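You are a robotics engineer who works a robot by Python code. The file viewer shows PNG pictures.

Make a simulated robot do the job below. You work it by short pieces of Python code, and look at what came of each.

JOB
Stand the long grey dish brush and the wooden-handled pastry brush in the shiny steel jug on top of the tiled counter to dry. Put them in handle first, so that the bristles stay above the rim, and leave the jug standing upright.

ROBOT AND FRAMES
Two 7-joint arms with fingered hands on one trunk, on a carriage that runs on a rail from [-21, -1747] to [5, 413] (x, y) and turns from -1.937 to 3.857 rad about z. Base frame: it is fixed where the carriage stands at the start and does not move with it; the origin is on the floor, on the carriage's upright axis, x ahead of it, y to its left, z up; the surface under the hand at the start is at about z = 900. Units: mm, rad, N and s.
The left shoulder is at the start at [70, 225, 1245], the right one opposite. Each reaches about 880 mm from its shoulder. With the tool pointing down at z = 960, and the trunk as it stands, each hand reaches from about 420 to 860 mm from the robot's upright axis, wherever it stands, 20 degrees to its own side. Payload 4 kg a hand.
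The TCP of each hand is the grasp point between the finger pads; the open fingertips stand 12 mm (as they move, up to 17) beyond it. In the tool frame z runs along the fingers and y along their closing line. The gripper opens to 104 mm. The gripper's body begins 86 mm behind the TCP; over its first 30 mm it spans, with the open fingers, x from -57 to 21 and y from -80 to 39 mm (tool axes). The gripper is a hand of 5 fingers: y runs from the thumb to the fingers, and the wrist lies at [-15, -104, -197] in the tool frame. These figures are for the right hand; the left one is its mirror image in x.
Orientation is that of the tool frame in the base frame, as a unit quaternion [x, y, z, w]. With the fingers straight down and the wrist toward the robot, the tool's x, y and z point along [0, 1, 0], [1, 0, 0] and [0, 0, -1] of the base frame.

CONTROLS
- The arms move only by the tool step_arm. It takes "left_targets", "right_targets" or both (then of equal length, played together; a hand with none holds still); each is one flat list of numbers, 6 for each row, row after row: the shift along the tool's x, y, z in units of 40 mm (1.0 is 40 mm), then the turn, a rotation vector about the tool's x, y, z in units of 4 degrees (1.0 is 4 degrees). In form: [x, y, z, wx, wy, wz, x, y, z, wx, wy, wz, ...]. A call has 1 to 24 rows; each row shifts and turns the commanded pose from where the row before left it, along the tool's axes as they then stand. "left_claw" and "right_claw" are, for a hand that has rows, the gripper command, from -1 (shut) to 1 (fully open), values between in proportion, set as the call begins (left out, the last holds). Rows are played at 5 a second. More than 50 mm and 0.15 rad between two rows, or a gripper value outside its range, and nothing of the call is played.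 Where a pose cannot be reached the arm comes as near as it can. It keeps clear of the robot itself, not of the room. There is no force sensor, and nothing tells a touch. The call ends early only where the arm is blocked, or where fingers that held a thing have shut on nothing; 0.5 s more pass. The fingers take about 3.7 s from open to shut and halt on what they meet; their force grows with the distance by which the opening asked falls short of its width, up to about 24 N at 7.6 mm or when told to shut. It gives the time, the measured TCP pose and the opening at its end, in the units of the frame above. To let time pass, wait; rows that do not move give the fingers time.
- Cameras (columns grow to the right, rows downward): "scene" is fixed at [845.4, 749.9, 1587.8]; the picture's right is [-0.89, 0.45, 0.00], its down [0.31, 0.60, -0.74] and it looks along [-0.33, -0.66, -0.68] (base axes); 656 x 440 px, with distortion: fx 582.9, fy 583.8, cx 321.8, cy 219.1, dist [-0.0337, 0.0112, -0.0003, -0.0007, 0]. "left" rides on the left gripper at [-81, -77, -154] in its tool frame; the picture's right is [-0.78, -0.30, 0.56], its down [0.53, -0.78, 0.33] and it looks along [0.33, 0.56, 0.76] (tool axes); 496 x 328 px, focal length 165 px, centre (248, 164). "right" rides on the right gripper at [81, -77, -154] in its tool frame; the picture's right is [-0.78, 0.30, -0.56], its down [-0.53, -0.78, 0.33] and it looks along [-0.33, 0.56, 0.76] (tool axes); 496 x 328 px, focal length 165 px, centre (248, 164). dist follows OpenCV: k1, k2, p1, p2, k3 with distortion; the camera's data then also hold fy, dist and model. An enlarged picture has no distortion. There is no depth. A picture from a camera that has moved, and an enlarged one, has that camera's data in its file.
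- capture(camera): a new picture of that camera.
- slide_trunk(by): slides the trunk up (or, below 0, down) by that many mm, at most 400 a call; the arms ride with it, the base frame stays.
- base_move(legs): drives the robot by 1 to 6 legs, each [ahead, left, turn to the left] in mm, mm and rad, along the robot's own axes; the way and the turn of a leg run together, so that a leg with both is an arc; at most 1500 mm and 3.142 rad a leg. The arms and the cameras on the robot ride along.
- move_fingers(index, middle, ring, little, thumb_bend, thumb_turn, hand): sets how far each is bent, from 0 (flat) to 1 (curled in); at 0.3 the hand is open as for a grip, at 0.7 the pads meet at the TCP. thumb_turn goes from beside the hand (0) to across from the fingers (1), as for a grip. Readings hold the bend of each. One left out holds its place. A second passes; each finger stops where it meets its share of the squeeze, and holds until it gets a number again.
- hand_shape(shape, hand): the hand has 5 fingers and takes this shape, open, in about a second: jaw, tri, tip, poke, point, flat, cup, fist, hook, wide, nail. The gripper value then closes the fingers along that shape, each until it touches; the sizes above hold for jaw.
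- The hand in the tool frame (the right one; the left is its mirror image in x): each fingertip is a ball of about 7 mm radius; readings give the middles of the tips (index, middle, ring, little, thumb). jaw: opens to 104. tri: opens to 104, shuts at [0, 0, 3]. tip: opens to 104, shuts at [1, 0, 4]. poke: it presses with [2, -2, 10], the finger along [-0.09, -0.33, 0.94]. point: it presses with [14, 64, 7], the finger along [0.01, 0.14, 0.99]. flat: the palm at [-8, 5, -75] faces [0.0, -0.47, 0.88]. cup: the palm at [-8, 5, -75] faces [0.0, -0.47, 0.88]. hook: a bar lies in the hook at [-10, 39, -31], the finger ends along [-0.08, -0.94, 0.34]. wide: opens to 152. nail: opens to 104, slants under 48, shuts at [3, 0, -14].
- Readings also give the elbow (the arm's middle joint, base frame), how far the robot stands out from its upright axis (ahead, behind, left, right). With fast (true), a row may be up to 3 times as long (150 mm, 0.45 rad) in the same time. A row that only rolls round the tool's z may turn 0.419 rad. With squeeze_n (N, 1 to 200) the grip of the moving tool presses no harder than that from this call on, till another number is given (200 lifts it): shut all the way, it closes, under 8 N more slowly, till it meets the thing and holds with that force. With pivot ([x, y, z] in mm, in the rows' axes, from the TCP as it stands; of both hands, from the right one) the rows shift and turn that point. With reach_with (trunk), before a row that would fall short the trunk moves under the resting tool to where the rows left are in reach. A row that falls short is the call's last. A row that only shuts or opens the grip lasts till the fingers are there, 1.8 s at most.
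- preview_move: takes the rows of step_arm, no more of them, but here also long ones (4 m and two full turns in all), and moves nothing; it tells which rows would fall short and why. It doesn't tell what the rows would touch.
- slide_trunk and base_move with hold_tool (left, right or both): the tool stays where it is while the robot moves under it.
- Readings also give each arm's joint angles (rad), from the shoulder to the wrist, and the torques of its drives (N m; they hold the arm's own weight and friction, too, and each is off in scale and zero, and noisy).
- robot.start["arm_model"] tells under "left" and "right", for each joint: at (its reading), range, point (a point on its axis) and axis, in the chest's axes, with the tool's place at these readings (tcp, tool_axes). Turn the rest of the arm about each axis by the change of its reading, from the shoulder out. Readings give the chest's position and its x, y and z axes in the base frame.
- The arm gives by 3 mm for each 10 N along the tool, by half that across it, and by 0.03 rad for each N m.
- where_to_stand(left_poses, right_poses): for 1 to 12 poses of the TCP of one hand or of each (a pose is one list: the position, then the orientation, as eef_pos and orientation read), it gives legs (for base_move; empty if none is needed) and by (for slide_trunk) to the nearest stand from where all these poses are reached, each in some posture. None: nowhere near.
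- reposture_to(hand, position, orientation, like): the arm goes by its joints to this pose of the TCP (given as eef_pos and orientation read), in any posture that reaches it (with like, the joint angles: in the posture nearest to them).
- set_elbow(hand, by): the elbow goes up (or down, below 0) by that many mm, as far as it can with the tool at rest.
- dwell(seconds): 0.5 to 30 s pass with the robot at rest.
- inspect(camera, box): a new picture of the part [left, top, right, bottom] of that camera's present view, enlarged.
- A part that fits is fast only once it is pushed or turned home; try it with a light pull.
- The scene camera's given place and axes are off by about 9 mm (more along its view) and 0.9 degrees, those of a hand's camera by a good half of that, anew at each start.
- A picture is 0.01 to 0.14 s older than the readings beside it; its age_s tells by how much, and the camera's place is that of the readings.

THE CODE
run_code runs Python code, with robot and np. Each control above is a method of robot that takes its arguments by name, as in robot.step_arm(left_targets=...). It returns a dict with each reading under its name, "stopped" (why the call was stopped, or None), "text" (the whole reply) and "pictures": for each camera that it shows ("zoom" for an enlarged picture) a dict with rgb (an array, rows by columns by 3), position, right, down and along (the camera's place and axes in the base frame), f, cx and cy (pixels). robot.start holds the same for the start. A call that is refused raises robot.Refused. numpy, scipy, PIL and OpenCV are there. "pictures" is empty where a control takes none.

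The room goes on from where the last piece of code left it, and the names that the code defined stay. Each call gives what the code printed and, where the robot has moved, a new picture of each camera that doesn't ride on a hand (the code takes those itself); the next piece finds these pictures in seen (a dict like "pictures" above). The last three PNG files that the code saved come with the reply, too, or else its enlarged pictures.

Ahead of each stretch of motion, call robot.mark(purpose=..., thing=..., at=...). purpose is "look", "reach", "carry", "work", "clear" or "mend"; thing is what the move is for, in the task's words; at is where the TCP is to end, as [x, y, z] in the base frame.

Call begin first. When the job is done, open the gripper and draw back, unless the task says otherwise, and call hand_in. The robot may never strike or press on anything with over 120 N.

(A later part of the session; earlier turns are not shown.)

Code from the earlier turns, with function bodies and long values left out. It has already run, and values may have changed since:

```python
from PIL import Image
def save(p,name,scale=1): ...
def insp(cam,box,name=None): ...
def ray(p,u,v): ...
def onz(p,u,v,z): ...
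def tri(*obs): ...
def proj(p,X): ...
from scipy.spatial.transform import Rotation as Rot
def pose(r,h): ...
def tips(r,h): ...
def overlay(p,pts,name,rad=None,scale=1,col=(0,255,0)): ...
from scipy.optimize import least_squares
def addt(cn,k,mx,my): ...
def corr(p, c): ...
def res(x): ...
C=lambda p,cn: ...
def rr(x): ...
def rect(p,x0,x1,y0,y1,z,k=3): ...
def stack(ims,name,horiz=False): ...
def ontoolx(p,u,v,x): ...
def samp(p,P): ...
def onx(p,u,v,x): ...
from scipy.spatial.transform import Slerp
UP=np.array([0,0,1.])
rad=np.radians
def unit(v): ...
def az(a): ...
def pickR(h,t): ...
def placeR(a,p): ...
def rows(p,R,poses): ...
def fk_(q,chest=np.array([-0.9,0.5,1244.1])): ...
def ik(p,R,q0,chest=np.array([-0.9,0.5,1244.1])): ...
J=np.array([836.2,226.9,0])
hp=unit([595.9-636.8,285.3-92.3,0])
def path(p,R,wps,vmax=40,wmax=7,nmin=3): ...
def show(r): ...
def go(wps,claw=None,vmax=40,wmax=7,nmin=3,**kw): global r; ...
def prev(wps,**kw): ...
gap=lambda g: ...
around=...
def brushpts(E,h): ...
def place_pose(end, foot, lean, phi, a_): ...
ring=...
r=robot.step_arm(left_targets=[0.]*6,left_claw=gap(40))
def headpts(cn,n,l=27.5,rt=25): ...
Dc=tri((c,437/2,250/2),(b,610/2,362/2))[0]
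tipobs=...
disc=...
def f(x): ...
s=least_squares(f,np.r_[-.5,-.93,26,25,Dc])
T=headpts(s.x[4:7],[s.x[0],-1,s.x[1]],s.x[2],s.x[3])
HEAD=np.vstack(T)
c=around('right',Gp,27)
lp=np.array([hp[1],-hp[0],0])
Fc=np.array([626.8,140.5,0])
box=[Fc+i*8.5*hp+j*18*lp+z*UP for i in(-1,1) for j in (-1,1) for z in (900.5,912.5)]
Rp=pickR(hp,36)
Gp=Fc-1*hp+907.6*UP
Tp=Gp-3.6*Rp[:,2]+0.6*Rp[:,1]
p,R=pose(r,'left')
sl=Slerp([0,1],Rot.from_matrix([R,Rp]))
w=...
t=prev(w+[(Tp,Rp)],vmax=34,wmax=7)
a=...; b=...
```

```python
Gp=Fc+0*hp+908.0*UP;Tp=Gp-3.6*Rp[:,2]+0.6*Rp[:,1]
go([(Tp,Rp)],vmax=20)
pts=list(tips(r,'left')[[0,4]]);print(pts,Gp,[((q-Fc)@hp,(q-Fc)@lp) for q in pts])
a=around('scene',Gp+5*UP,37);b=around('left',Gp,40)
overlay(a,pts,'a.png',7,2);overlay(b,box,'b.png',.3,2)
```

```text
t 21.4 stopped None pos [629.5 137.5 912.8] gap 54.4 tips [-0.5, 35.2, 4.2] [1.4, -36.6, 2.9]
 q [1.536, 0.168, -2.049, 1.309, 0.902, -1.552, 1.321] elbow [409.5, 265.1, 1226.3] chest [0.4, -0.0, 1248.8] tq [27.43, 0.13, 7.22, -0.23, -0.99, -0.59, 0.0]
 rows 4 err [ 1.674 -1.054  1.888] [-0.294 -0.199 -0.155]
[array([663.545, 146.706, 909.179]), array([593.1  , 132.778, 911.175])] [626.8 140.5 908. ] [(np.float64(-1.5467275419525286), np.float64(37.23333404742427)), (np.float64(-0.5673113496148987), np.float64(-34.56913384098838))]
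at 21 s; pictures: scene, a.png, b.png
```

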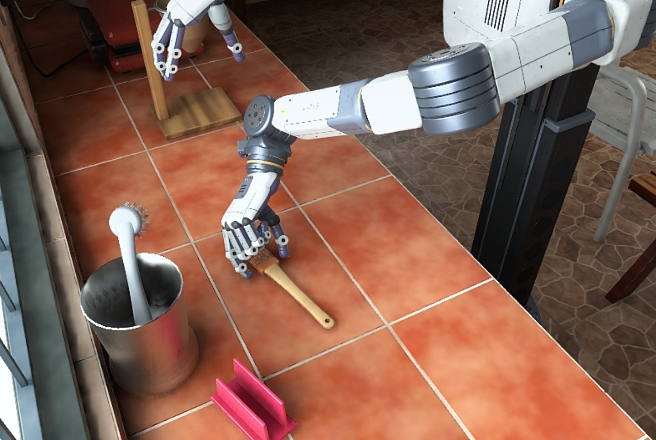

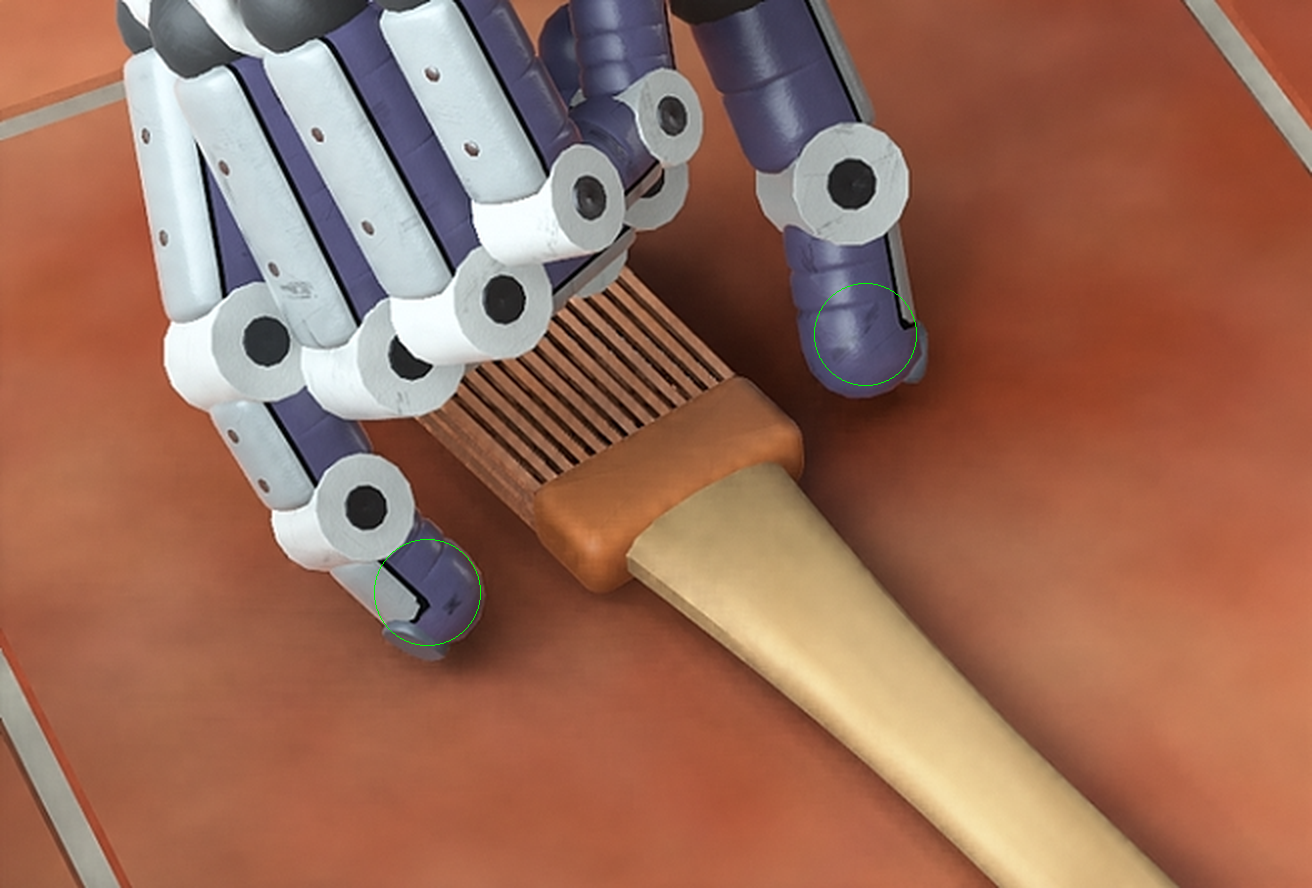

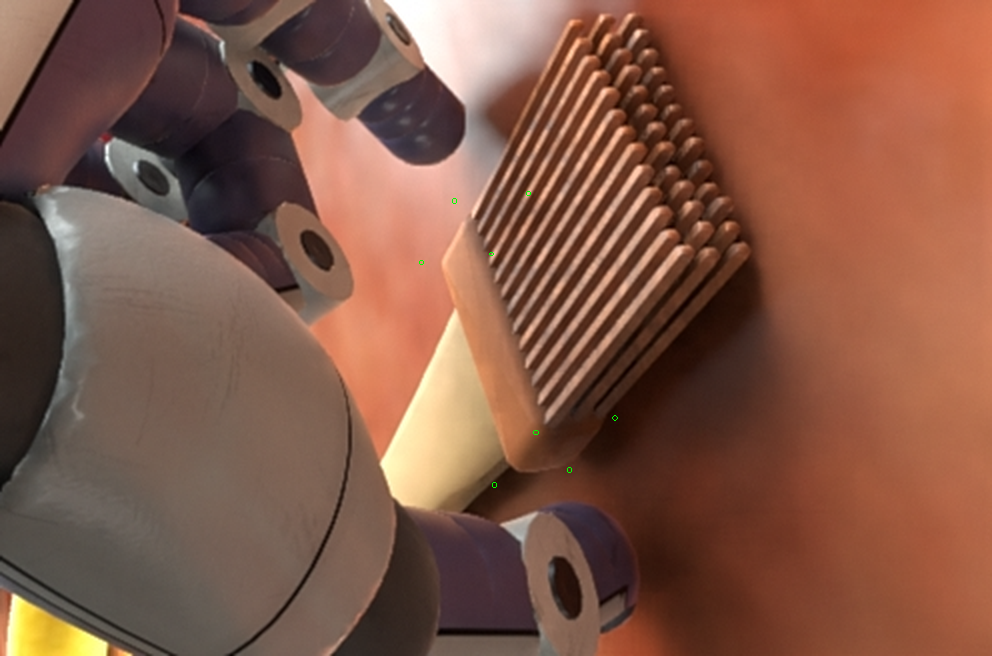

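```python
p,R=pose(r,'left')
r=robot.step_arm(left_targets=rows(p,R,[(p-2.4*UP-0.8*lp+0.5*hp,R)])+[0.]*6*5,left_claw=-1,squeeze_n=12);show(r)
pts=list(tips(r,'left')[[0,4]]);print(pts,[((q-Fc)@hp,(q-Fc)@lp) for q in pts])
a=around('scene',Gp+5*UP,37);b=around('left',Gp,40)
overlay(a,pts,'a.png',7,2);overlay(b,box,'b.png',.3,2)
```

```text
t 23.0 stopped None pos [628.4 137.1 912.1] gap 31.2 tips [1.2, 22.4, 4.1] [0.6, -23.3, 2.9]
 q [1.534, 0.168, -2.049, 1.311, 0.899, -1.552, 1.326] elbow [410.6, 264.9, 1226.1] chest [0.2, -0.0, 1248.8] tq [25.49, -0.55, 7.03, -0.29, -0.59, -0.5, -0.06]
[array([649.643, 144.98 , 909.521]), array([605.152, 134.465, 910.04 ])] [(np.float64(-0.3526837373123988), np.float64(23.275459981831194)), (np.float64(-1.4164078852136648), np.float64(-22.428913540327112))]
at 23 s; pictures: scene, a.png, b.png
```

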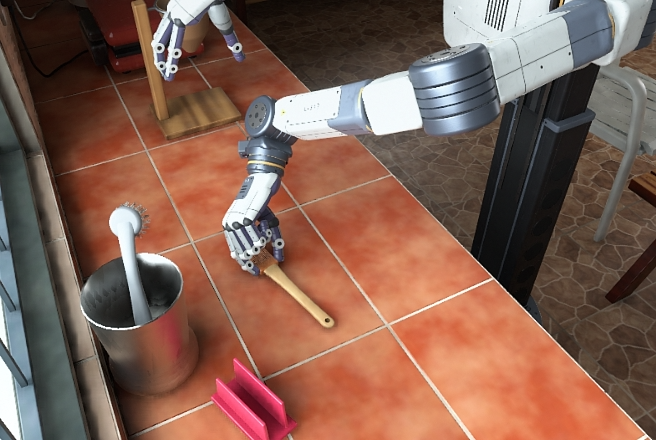

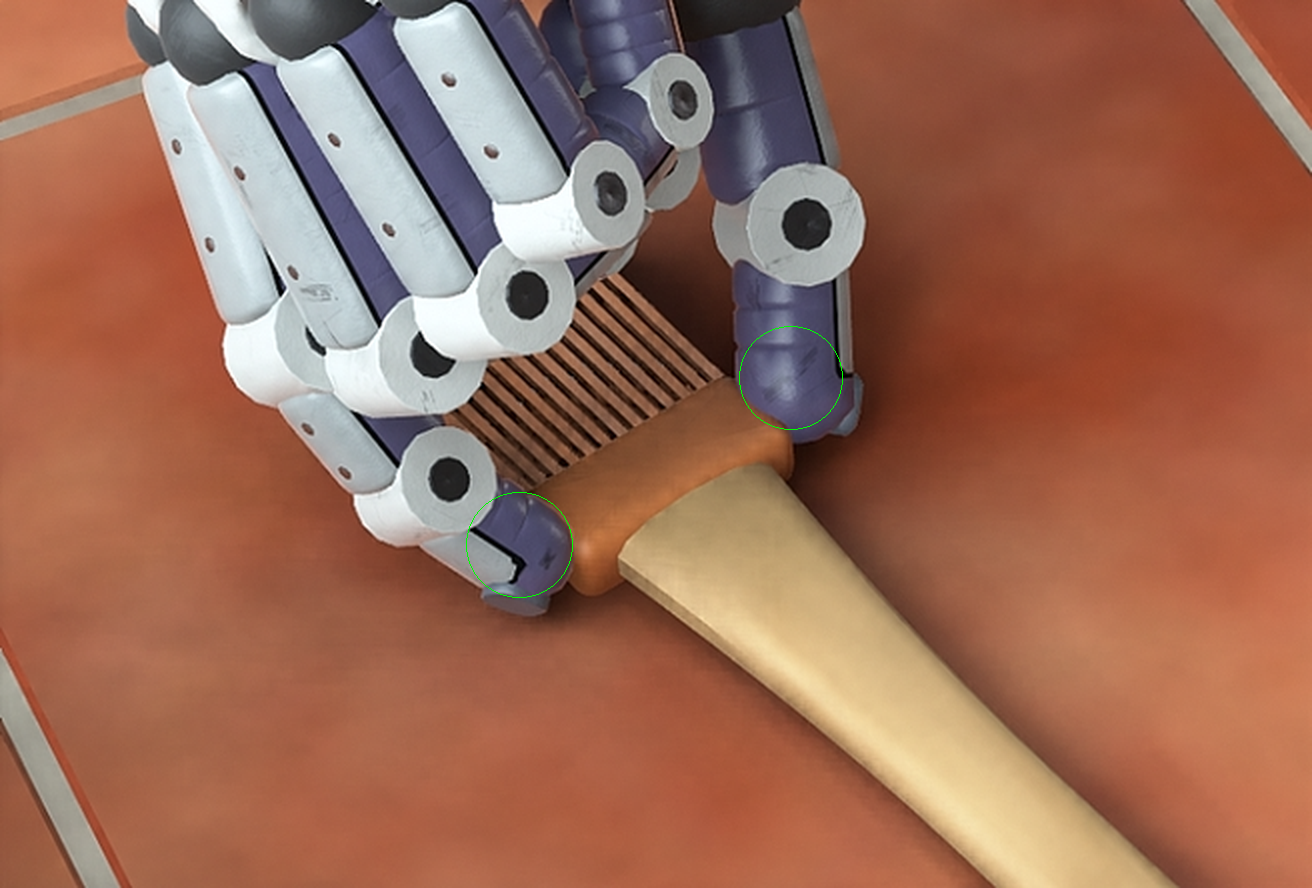

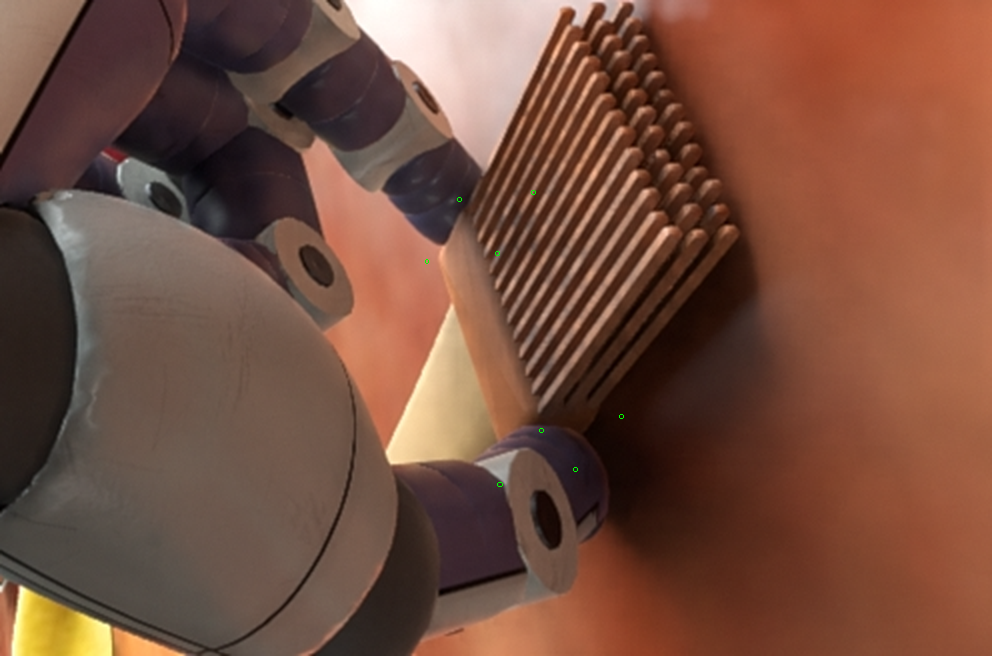

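```python
pg,Rg=pose(r,'left')
Ep=np.array([595.9,285.3,0])+12*hp+0.7*lp
def pastrypts():
    P=[]
    for s_,w_,h_ in [(0,2,1),(3,6,3),(12,8.7,4.4),(40,8.3,4.4),(70,8,4.4),(100,9,4.4),(125,10.7,4.2),(150,12.7,4),(152,17,5.6),(168,17,5.6),(190,17,5),(211,17,5)]:
        for i in(-1,1):
            for j in (-1,1): P.append(Ep-s_*hp+i*w_*lp+(905.2+s_/160*1.2+j*h_)*UP)
    return np.array(P)
PP=(pastrypts()-pg)@Rg
pend_t=(Ep+905.2*UP-pg)@Rg;phole_t=(Ep-12*hp+909.7*UP-pg)@Rg;print(pend_t)
robot.mark(purpose='carry',thing='wooden-handled pastry brush',at=[885.,222.,1067.])
w=[(pg+14*UP,pickR(hp,33)),(pg+75*UP+[8,10,0],pickR(hp,17))]
t=prev(w,vmax=18,wmax=5)
if t.startswith('every row'):
    go(w,vmax=18,wmax=5)
    p,R=pose(r,'left')
    a=around('scene',p+R@pend_t*.4,65);b=around('left',p,60)
    overlay(a,p+PP@R.T,'a.png',.3,2);overlay(b,p+PP@R.T,'b.png',.3,2)
```

```text
[128.977  -0.828 101.072]
6 every row is in reach
left fingertips at the last pose, as now bent (base frame): [[657.0, 155.0, 982.0], [634.0, 140.0, 1037.0], [628.0, 153.0, 1049.0], [625.0, 161.0, 1058.0], [613.0, 145.0, 983.0]]
t 24.6 stopped None pos [636.2 147.3 985.9] gap 30.8 tips [0.0, 22.1, 3.7] [0.1, -23.9, 3.0]
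 q [1.665, 0.429, -1.904, 1.56, 0.956, -1.422, 1.377] elbow [385.8, 347.6, 1267.3] chest [-0.6, 0.5, 1245.3] tq [26.98, -0.37, 9.61, -0.08, -0.86, -0.26, -0.05]
 rows 6 err [-0.2  0.2 -1.2] [ 0.097 -0.068  0.087]
at 25 s; pictures: scene, a.png, b.png
```

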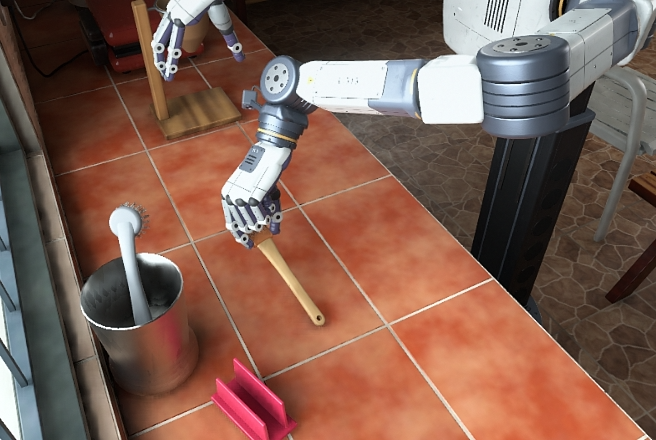

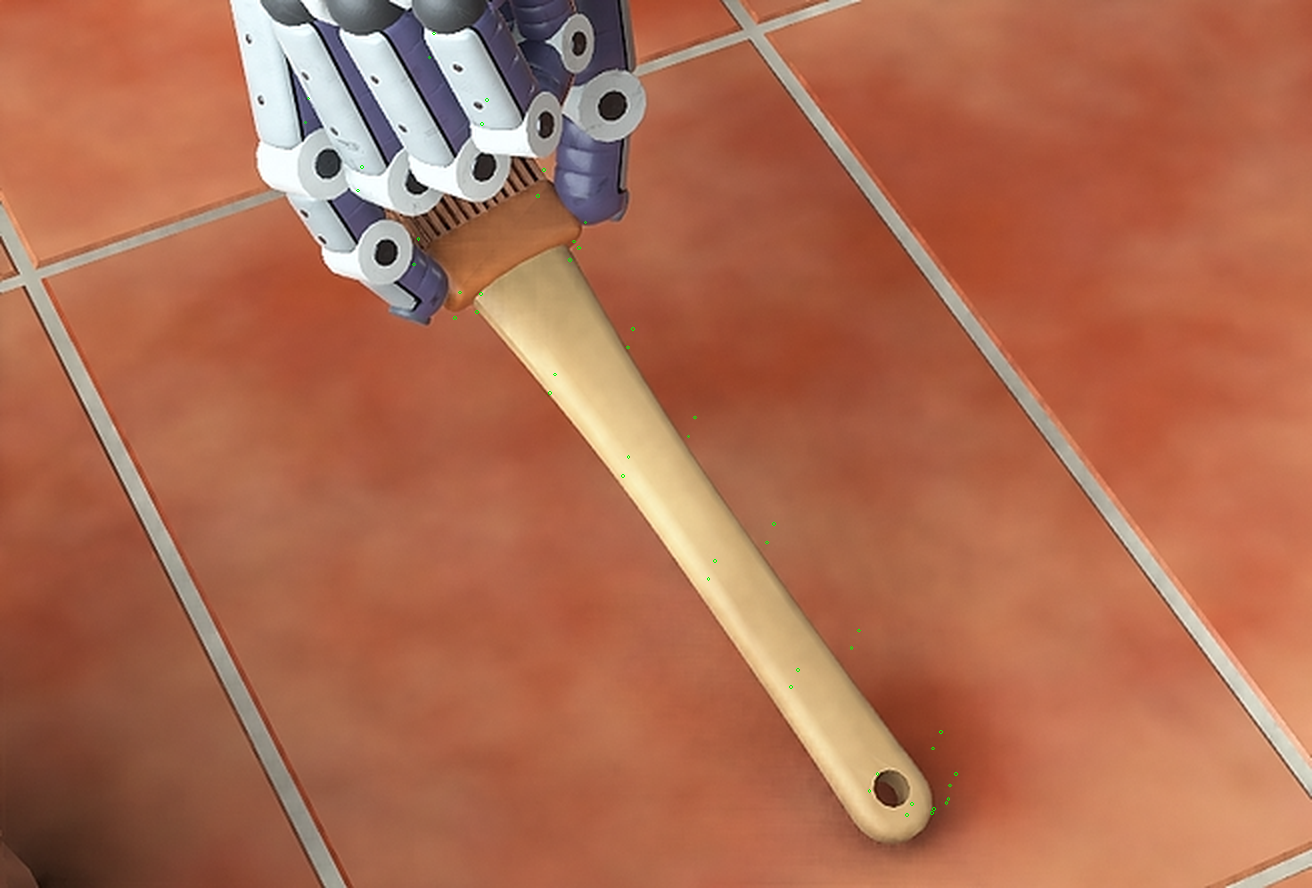

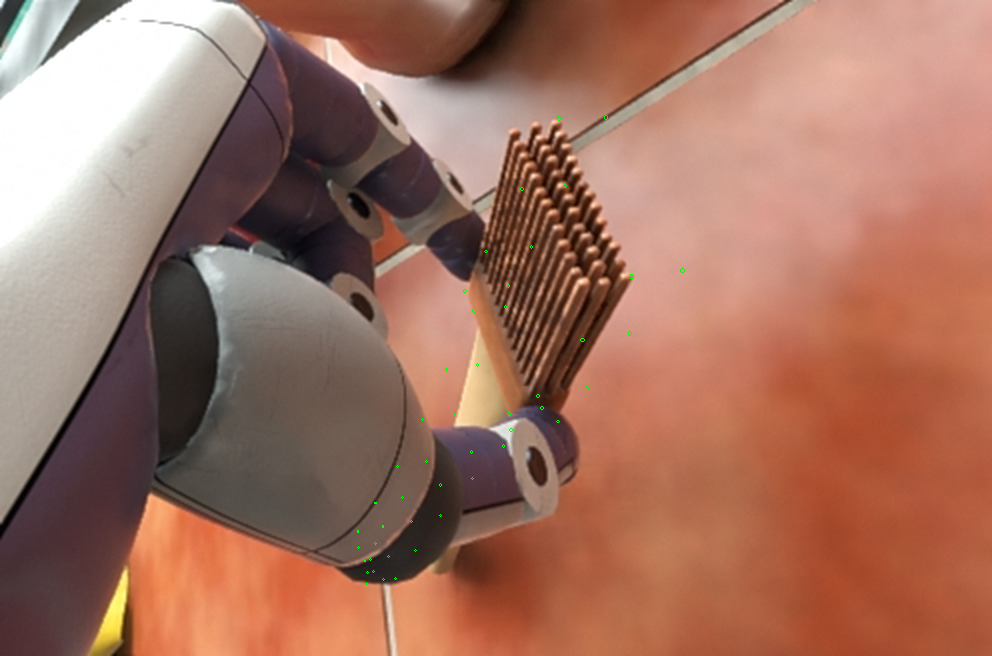

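```python
def bp(s_,l,h): return (Ep-s_*hp+l*lp+(905.2+s_/160*1.2+h)*UP-pg)@Rg
g_t=np.array([0,-0.8,3.4])
def xf(x,P): return (np.array(P)-g_t)@Rot.from_rotvec(rad(x[3:6])).as_matrix().T+g_t+x[:3]
def fitp(O,x0=np.zeros(6)):
    p,R=pose(r,'left')
    def f(x):
        o=[]
        for cam,u,v,P in O:
            c_,d=ray(cam,u,v);o+=list(np.cross(p+R@xf(x,P)-c_,d))
        return np.r_[o,x[:3]/2,x[3:]/30]
    s=least_squares(f,x0);print(s.x,np.linalg.norm(s.fun[:-6].reshape(-1,3),axis=1));return s.x
xp=fitp([(a,891/2,788/2,bp(12,0,4.4)),(b,514/2,133/2,bp(211,16,4)),(b,581/2,284/2,bp(211,-16,4)),(b,625/2,277/2,bp(211,-16,-4)),(b,555/2,126/2,bp(211,16,-4)),(a,518/2,264/2,bp(151,0,4.5)),(b,440/2,572/2,bp(1,-4,0))])
print('end',p+R@xf(xp,pend_t))
c=around('right',p+R@pend_t*.4,60)
overlay(a,p+xf(xp,PP)@R.T,'a.png',.3,1);overlay(c,p+xf(xp,PP)@R.T,'c.png',.3,1)
```

```text
[ 1.668 -0.55  -0.815  0.767 -9.167 -0.328] [0.989 0.653 0.624 0.829 0.495 2.674 1.639]
end [602.916 286.97  904.943]
at 25 s; pictures: a.png, c.png
```

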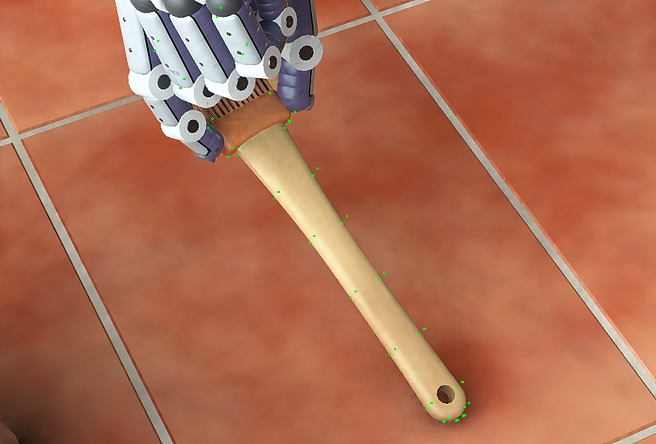

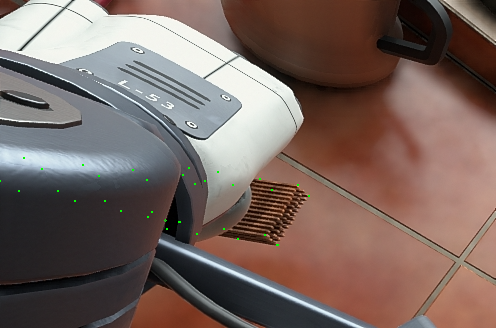

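```python
pend2=xf(xp,pend_t);grip_t=xf(xp,bp(160,0,0));print(pend2,grip_t)
pp=lambda foot,lean,a_: place_pose(pend2,np.array(foot,float),lean,a_,a_)
w=[pp([622,264,905],35,-66),pp([665,240,950],10,-49),pp([728,234,1066],0,-31),pp([807,235,1083],-7,-18)]
fin=pp([807,236,906],-9,-18)
for q_,Q_ in path(p,R,w,vmax=30,wmax=6.5): print(q_.round(),(q_+Q_@pend2).round())
t=prev(w+[fin],vmax=34,wmax=7.5)
if t.startswith('every row'):
    robot.mark(purpose='carry',thing='wooden-handled pastry brush',at=[float(v) for v in fin[0].round()])
    go(w,vmax=30,wmax=6.5)
    p,R=pose(r,'left')
    a=around('scene',p+R@pend2*.8,110);b=around('left',p+R@pend2*.3,80)
    overlay(a,list(p+xf(xp,PP)@R.T)+ring(1050.8,60.5),'a.png',.4,2);overlay(b,list(p+xf(xp,PP)@R.T)+ring(1050.8,60.5),'b.png',.4,2)
```

```text
[113.433  -3.51  119.542] [ 0.829 -0.985  5.896]
[638. 150. 990.] [604. 286. 903.]
[642. 155. 999.] [606. 283. 901.]
[ 648.  162. 1010.] [610. 278. 900.]
[ 653.  169. 1023.] [614. 273. 900.]
[ 658.  177. 1036.] [619. 267. 903.]
[ 663.  185. 1049.] [625. 261. 908.]
[ 667.  194. 1061.] [632. 255. 912.]
[ 670.  203. 1074.] [640. 250. 919.]
[ 674.  212. 1088.] [650. 245. 928.]
[ 680.  220. 1106.] [661. 241. 944.]
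[ 688.  225. 1132.] [674. 239. 969.]
[ 695.  229. 1161.] [684. 237. 996.]
[ 703.  231. 1188.] [ 696.  236. 1024.]
[ 713.  234. 1215.] [ 711.  235. 1051.]
[ 730.  237. 1233.] [ 734.  234. 1069.]
[ 753.  240. 1242.] [ 766.  234. 1078.]
[ 774.  242. 1246.] [ 793.  235. 1082.]
[ 785.  243. 1246.] [ 807.  235. 1083.]
21 every row is in reach
left fingertips at the last pose, as now bent (base frame): [[789.0, 267.0, 1066.0], [730.0, 259.0, 1096.0], [714.0, 263.0, 1086.0], [703.0, 265.0, 1079.0], [775.0, 223.0, 1066.0]]
t 28.7 stopped None pos [ 786.7  244.2 1243. ] gap 30.3 tips [0.0, 22.1, 3.7] [0.9, -24.1, 2.9]
 q [1.763, 0.595, -1.557, 1.356, 0.695, -1.36, 2.384] elbow [355.7, 398.2, 1301.4] chest [-0.6, 0.2, 1245.6] tq [27.27, -0.78, 9.84, 0.3, -1.34, 0.14, -0.1]
 rows 18 err [ 1.88   1.037 -3.129] [0.085 0.028 0.335]
at 29 s; pictures: scene, a.png, b.png
```

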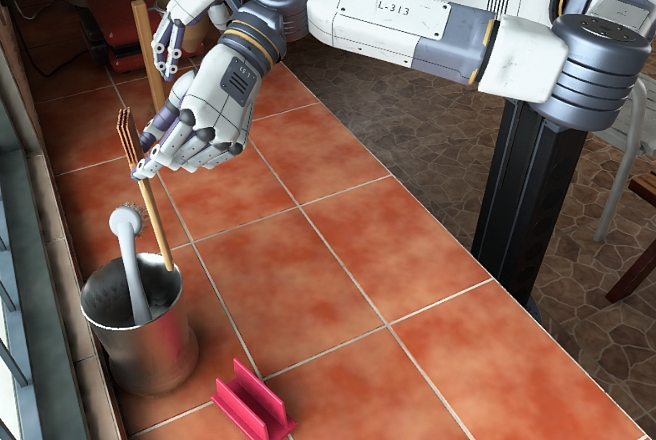

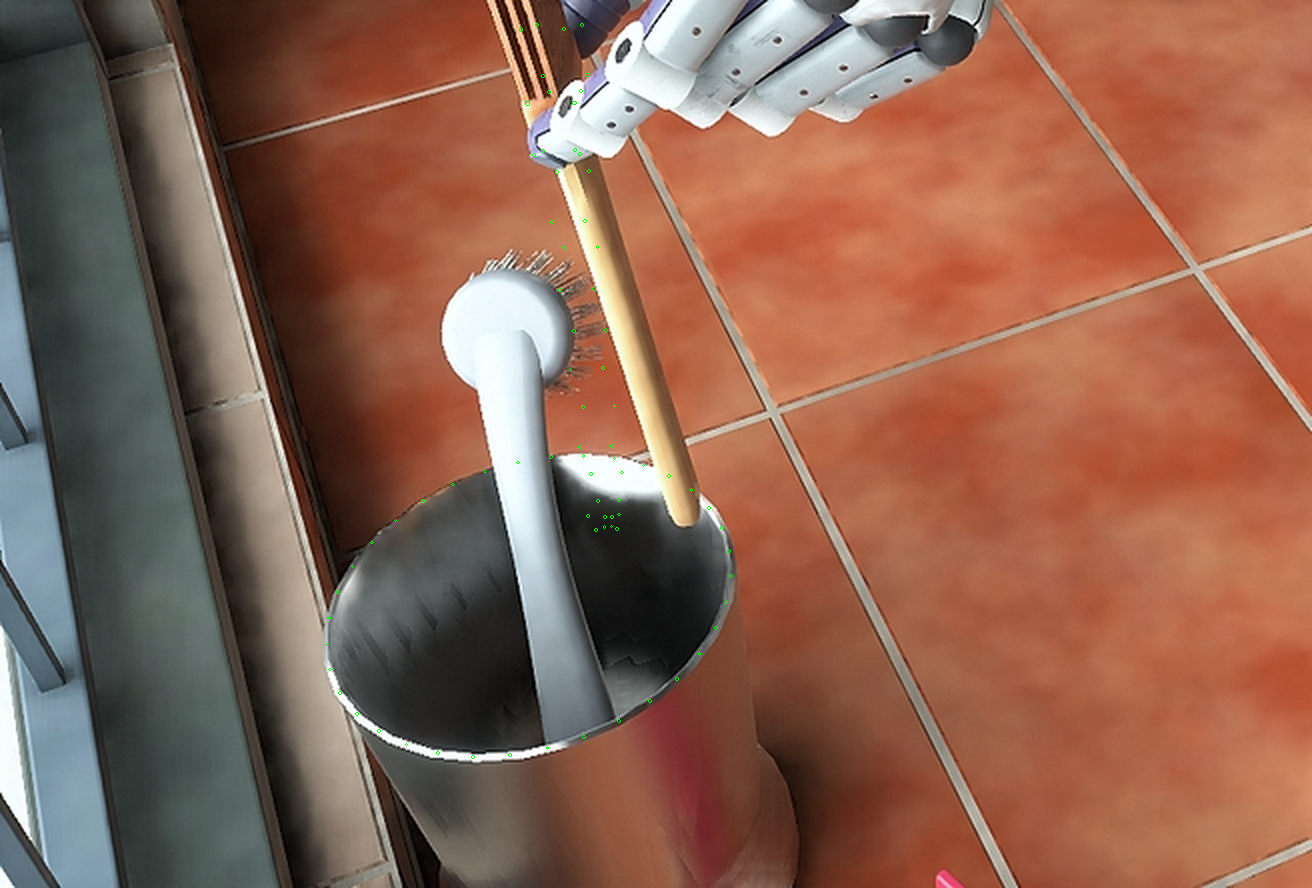

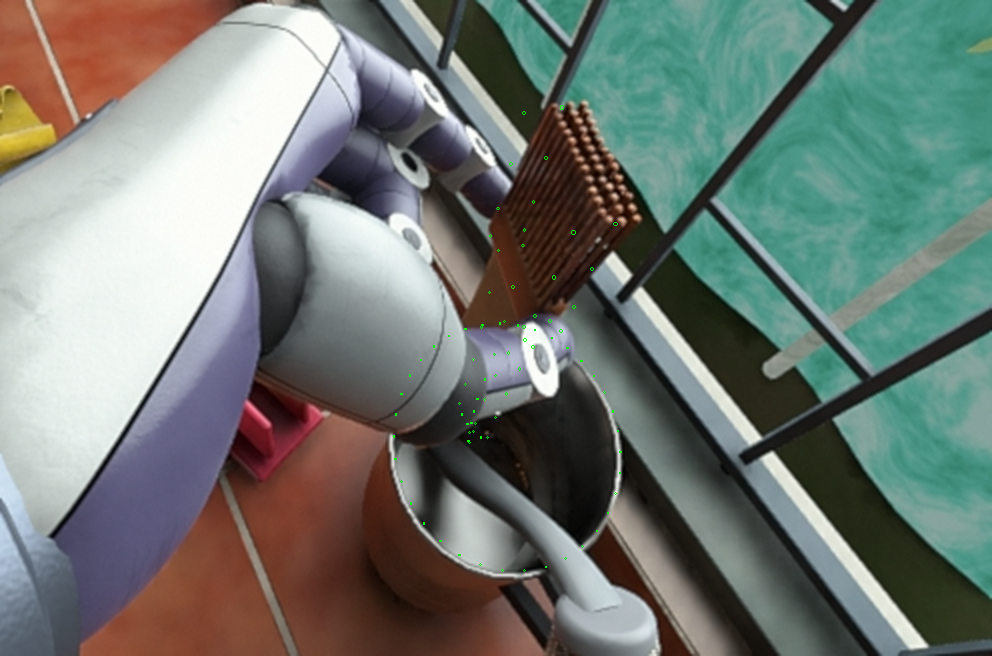

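```python
a=around('scene',p-55*UP,92);b=around('left',J+1000*UP,42);c=around('right',p-60*UP,100)
bb=around('left',p+25*UP,40)
save(a,'a.png',2);stack([Image.fromarray(b['rgb']).resize((992,656),Image.LANCZOS),Image.fromarray(bb['rgb']).resize((992,656),Image.LANCZOS)],'b.png');save(c,'c.png',2)
```

```text
at 29 s; pictures: a.png, b.png, c.png
```

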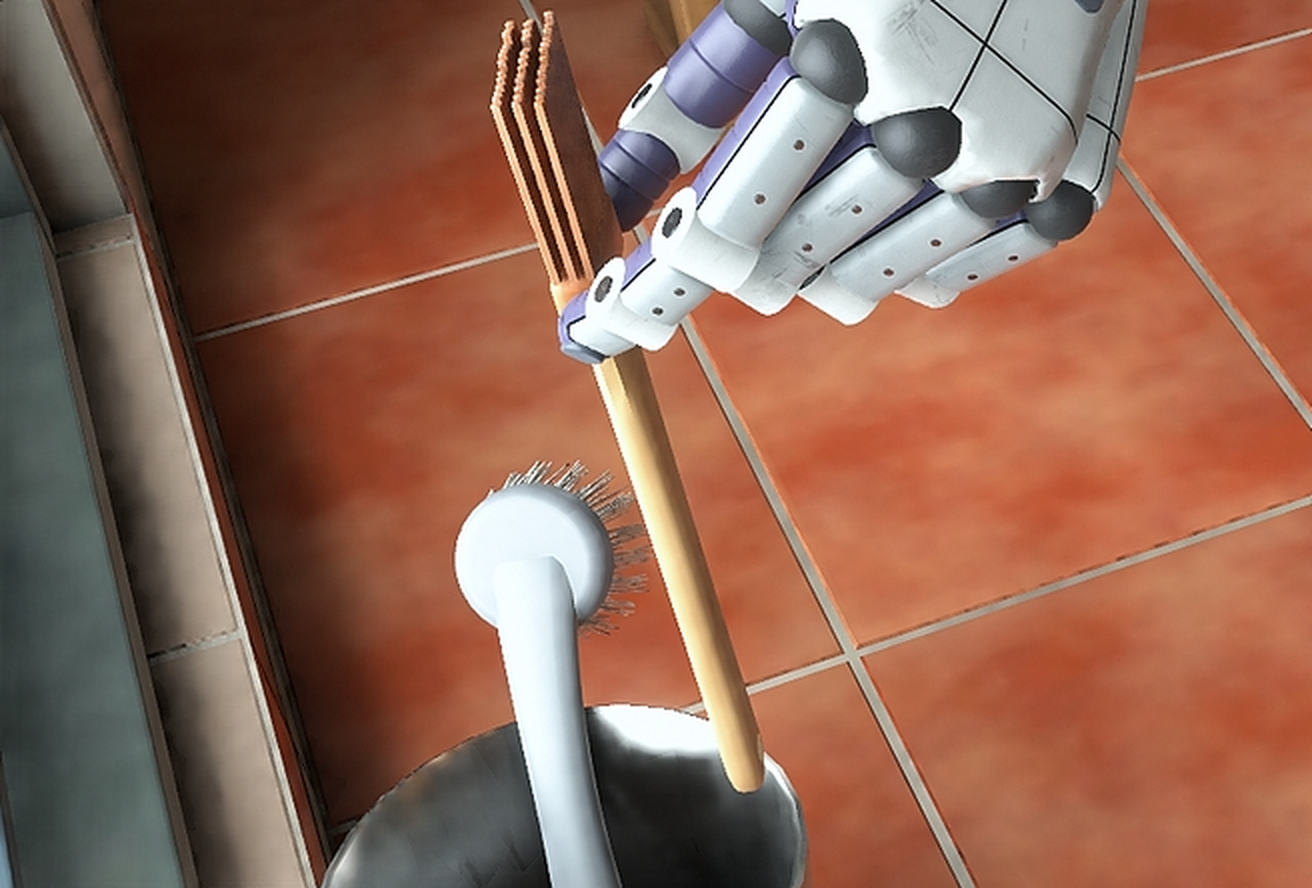

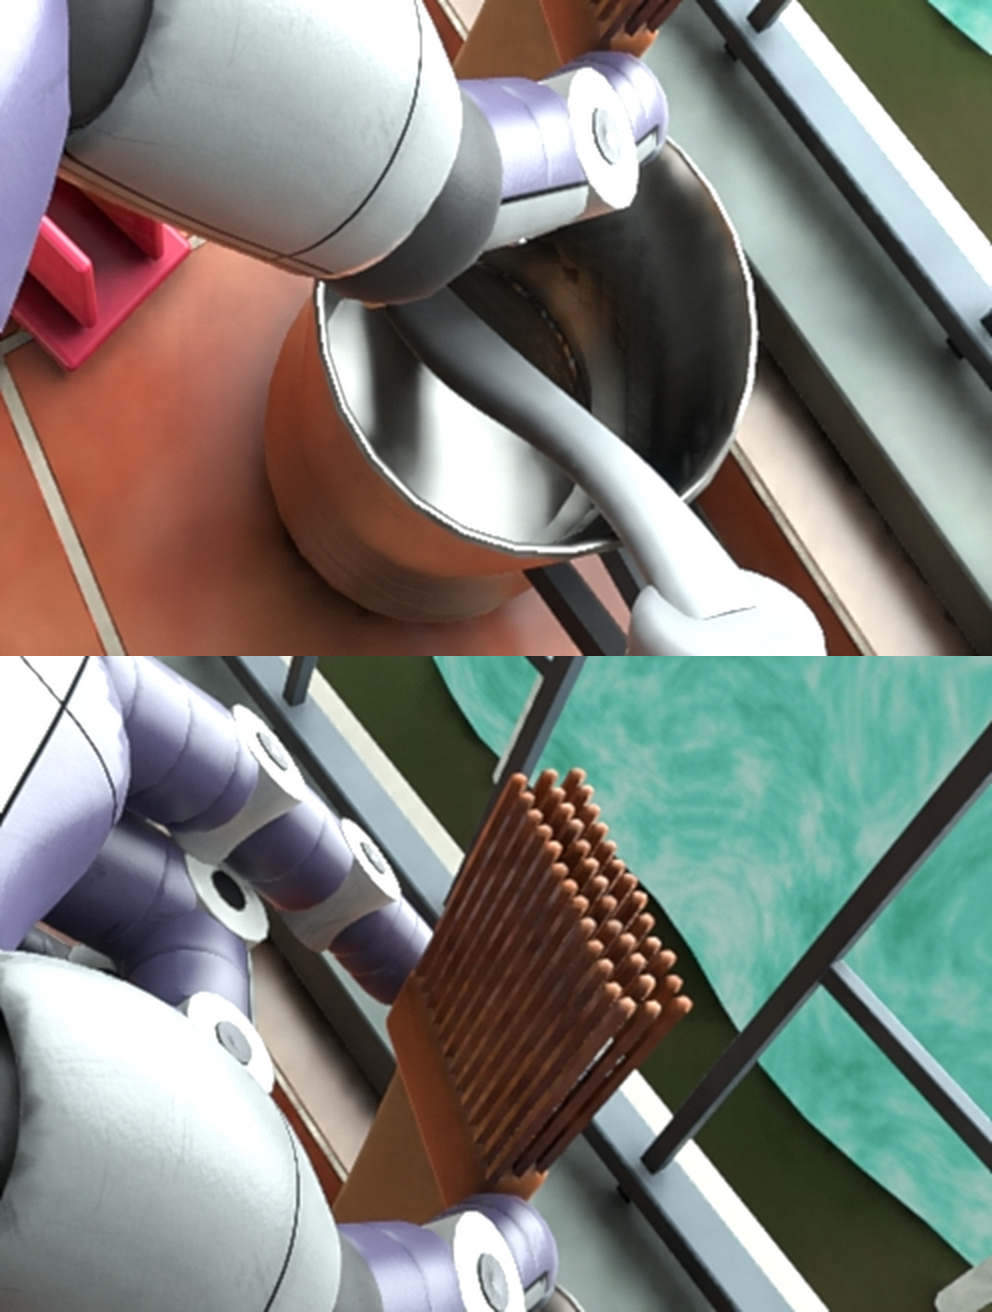

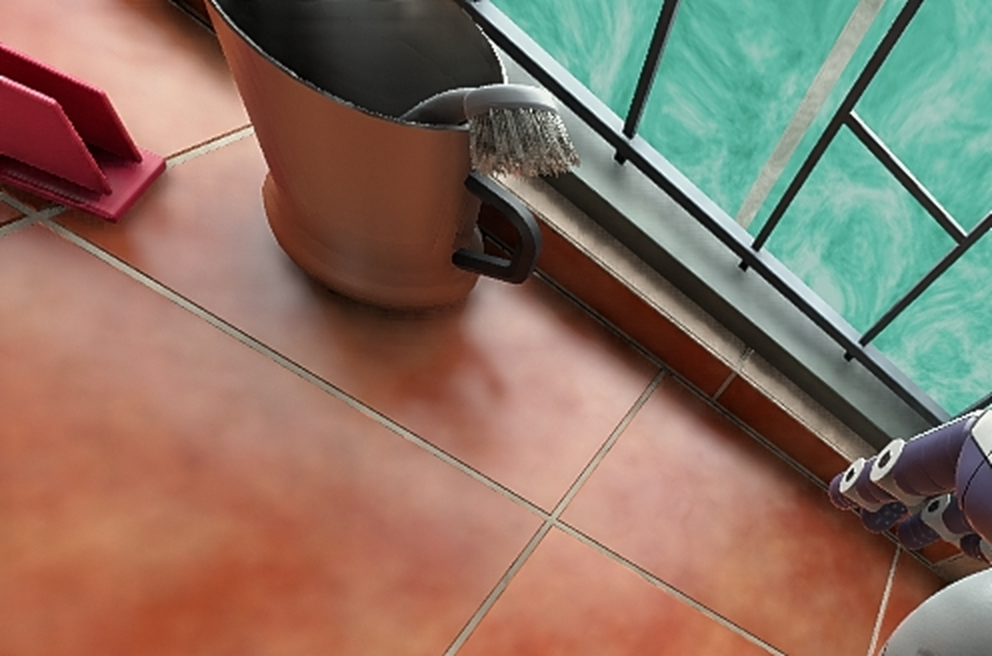

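```python
O=[(a,746/2,784/2,bp(2,4,0)),(a,539/2,103/2,bp(211,16,4.5)),(a,495/2,106/2,bp(211,16,-4.5)),(a,549/2,15/2,bp(211,-16,4.5)),(a,510/2,24/2,bp(211,-16,-4.5)),
   (bb,520/2,(782-656)/2,bp(211,16,4.5)),(bb,577/2,(777-656)/2,bp(211,16,-4.5)),(bb,625/2,(1005-656)/2,bp(211,-16,4.5)),(bb,682/2,(1004-656)/2,bp(211,-16,-4.5)),(b,380/2,303/2,bp(2,-4,0))]
xp2=fitp(O,xp)
W=lambda x,P:p+R@xf(x,P)
e_,g_,t_=W(xp2,bp(0,0,0)),W(xp2,bp(160,0,0)),W(xp2,bp(211,0,0));print(e_,g_,t_,np.degrees(np.arcsin(unit(g_-e_)@az(-18))),np.degrees(np.arcsin(unit(g_-e_)@az(72))))
print('width dir',unit(W(xp2,bp(160,10,0))-g_))
# dish brush centre line: scene line against left-camera rays
a2=around('scene',J+1040*UP,75)
sline=np.array([(311,40),(318,100),(330,160),(338,205),(348,250),(362,300)])
for u,v in [(690,570),(640,505),(590,455),(530,400),(470,355),(425,310)]:
    best=min((tri((a2,np.interp(y,sline[:,1],sline[:,0]),y),(b,u/2,v/2)) for y in range(40,300)),key=lambda t:t[1][0]);print(best)
print(onz(b,410/2,290/2,915))
save(a2,'a.png')
```

```text
[ 0.529 -0.054 -0.79   0.366 -0.514 -0.388] [0.491 1.135 0.892 1.477 0.236 0.68  1.482 0.325 1.759 0.517]
[ 786.664  244.622 1079.182] [ 790.956  242.433 1239.114] [ 792.324  241.736 1290.092] 1.7042406846574456 -0.2703106480409288
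width dir [0.305 0.952 0.005]
(array([ 820.6,  154.9, 1067.4]), [0.0, 0.0])
(array([ 825.3,  170.8, 1049.7]), [0.0, 0.0])
(array([ 829. ,  186.3, 1027.9]), [0.0, 0.0])
(array([834. , 207.4, 995.6]), [0.0, 0.0])
(array([832.3, 227.1, 984.9]), [3.4, 3.4])
(array([827.9, 242.2, 999.4]), [8.5, 8.5])
[845.141 264.239 915.   ]
at 29 s; pictures: a.png
```

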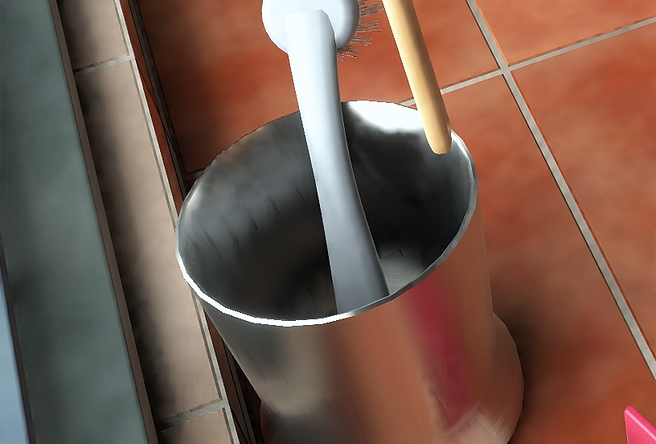

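```python
print(robot.preview_move(left_targets=[0.]*6)['text']);print(tips(r,'left').round(1))
uu=az(162);pend3=xf(xp2,bp(0,0,0))
tcp_for=lambda foot:foot-R@pend3
w=[(tcp_for(J+32*uu+1055*UP),R),(tcp_for(J+32*uu+990*UP),R),(tcp_for(J+33*uu+905.5*UP),R)]
print([x[0] for x in w]);t=prev(w,vmax=22)
ref=insp('left',[235,130,335,196]);save(ref,'a.png',2)
```

```text
every row is in reach
left fingertips at the last pose, as now bent (base frame): [[795.0, 264.0, 1244.0], [736.0, 256.0, 1275.0], [721.0, 260.0, 1266.0], [709.0, 262.0, 1260.0], [780.0, 221.0, 1243.0]]
[[ 796.1  264.4 1241.1]
 [ 737.3  256.8 1272.7]
 [ 721.4  259.9 1263.5]
 [ 710.   261.8 1257.2]
 [ 781.1  220.7 1240.1]]
[array([ 805.803,  236.367, 1218.818]), array([ 805.803,  236.367, 1153.818]), array([ 804.852,  236.676, 1069.318])]
10 every row is in reach
left fingertips at the last pose, as now bent (base frame): [[813.0, 256.0, 1070.0], [754.0, 248.0, 1102.0], [739.0, 252.0, 1093.0], [727.0, 254.0, 1086.0], [797.0, 213.0, 1069.0]]
at 29 s; pictures: scene, a.png
```

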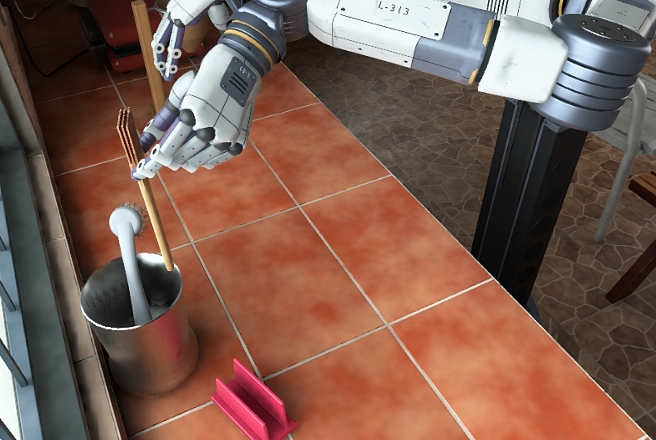

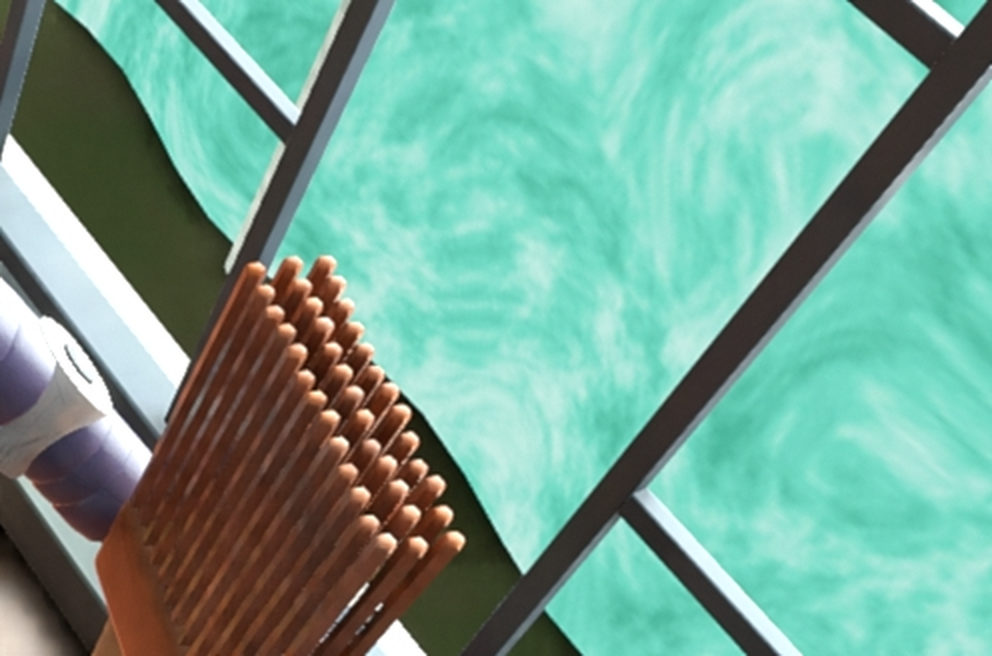

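```python
go(w,vmax=22)
p,R=pose(r,'left');print('foot',p+R@pend3)
a=around('scene',J+1060*UP+20*uu,70);b=around('left',J+1000*UP+25*uu,60);c=around('right',J+1060*UP+30*uu,45)
now=insp('left',[235,130,335,196])
pts=list(p+xf(xp2,PP)@R.T)+ring(1050.8,60.5)
overlay(a,pts,'a.png',.3,2);overlay(b,pts,'b.png',.3,2)
stack([Image.fromarray(now['rgb']).resize((992,656),Image.LANCZOS),overlay(c,pts,None,.3,2)],'c.png')
```

```text
t 31.1 stopped None pos [ 804.3  237.2 1069.4] gap 30.3 tips [0.0, 22.1, 3.7] [0.9, -24.1, 2.9]
 q [1.494, 0.55, -1.646, 1.29, 0.463, -1.194, 2.623] elbow [369.7, 387.8, 1218.2] chest [-0.6, 0.1, 1245.2] tq [27.7, 0.91, 9.42, 1.24, -1.31, 0.02, -0.08]
 rows 10 err [-0.552  0.524  0.082] [0. 0. 0.]
foot [804.264 237.622 905.582]
at 31 s; pictures: scene, a.png, b.png, c.png
```

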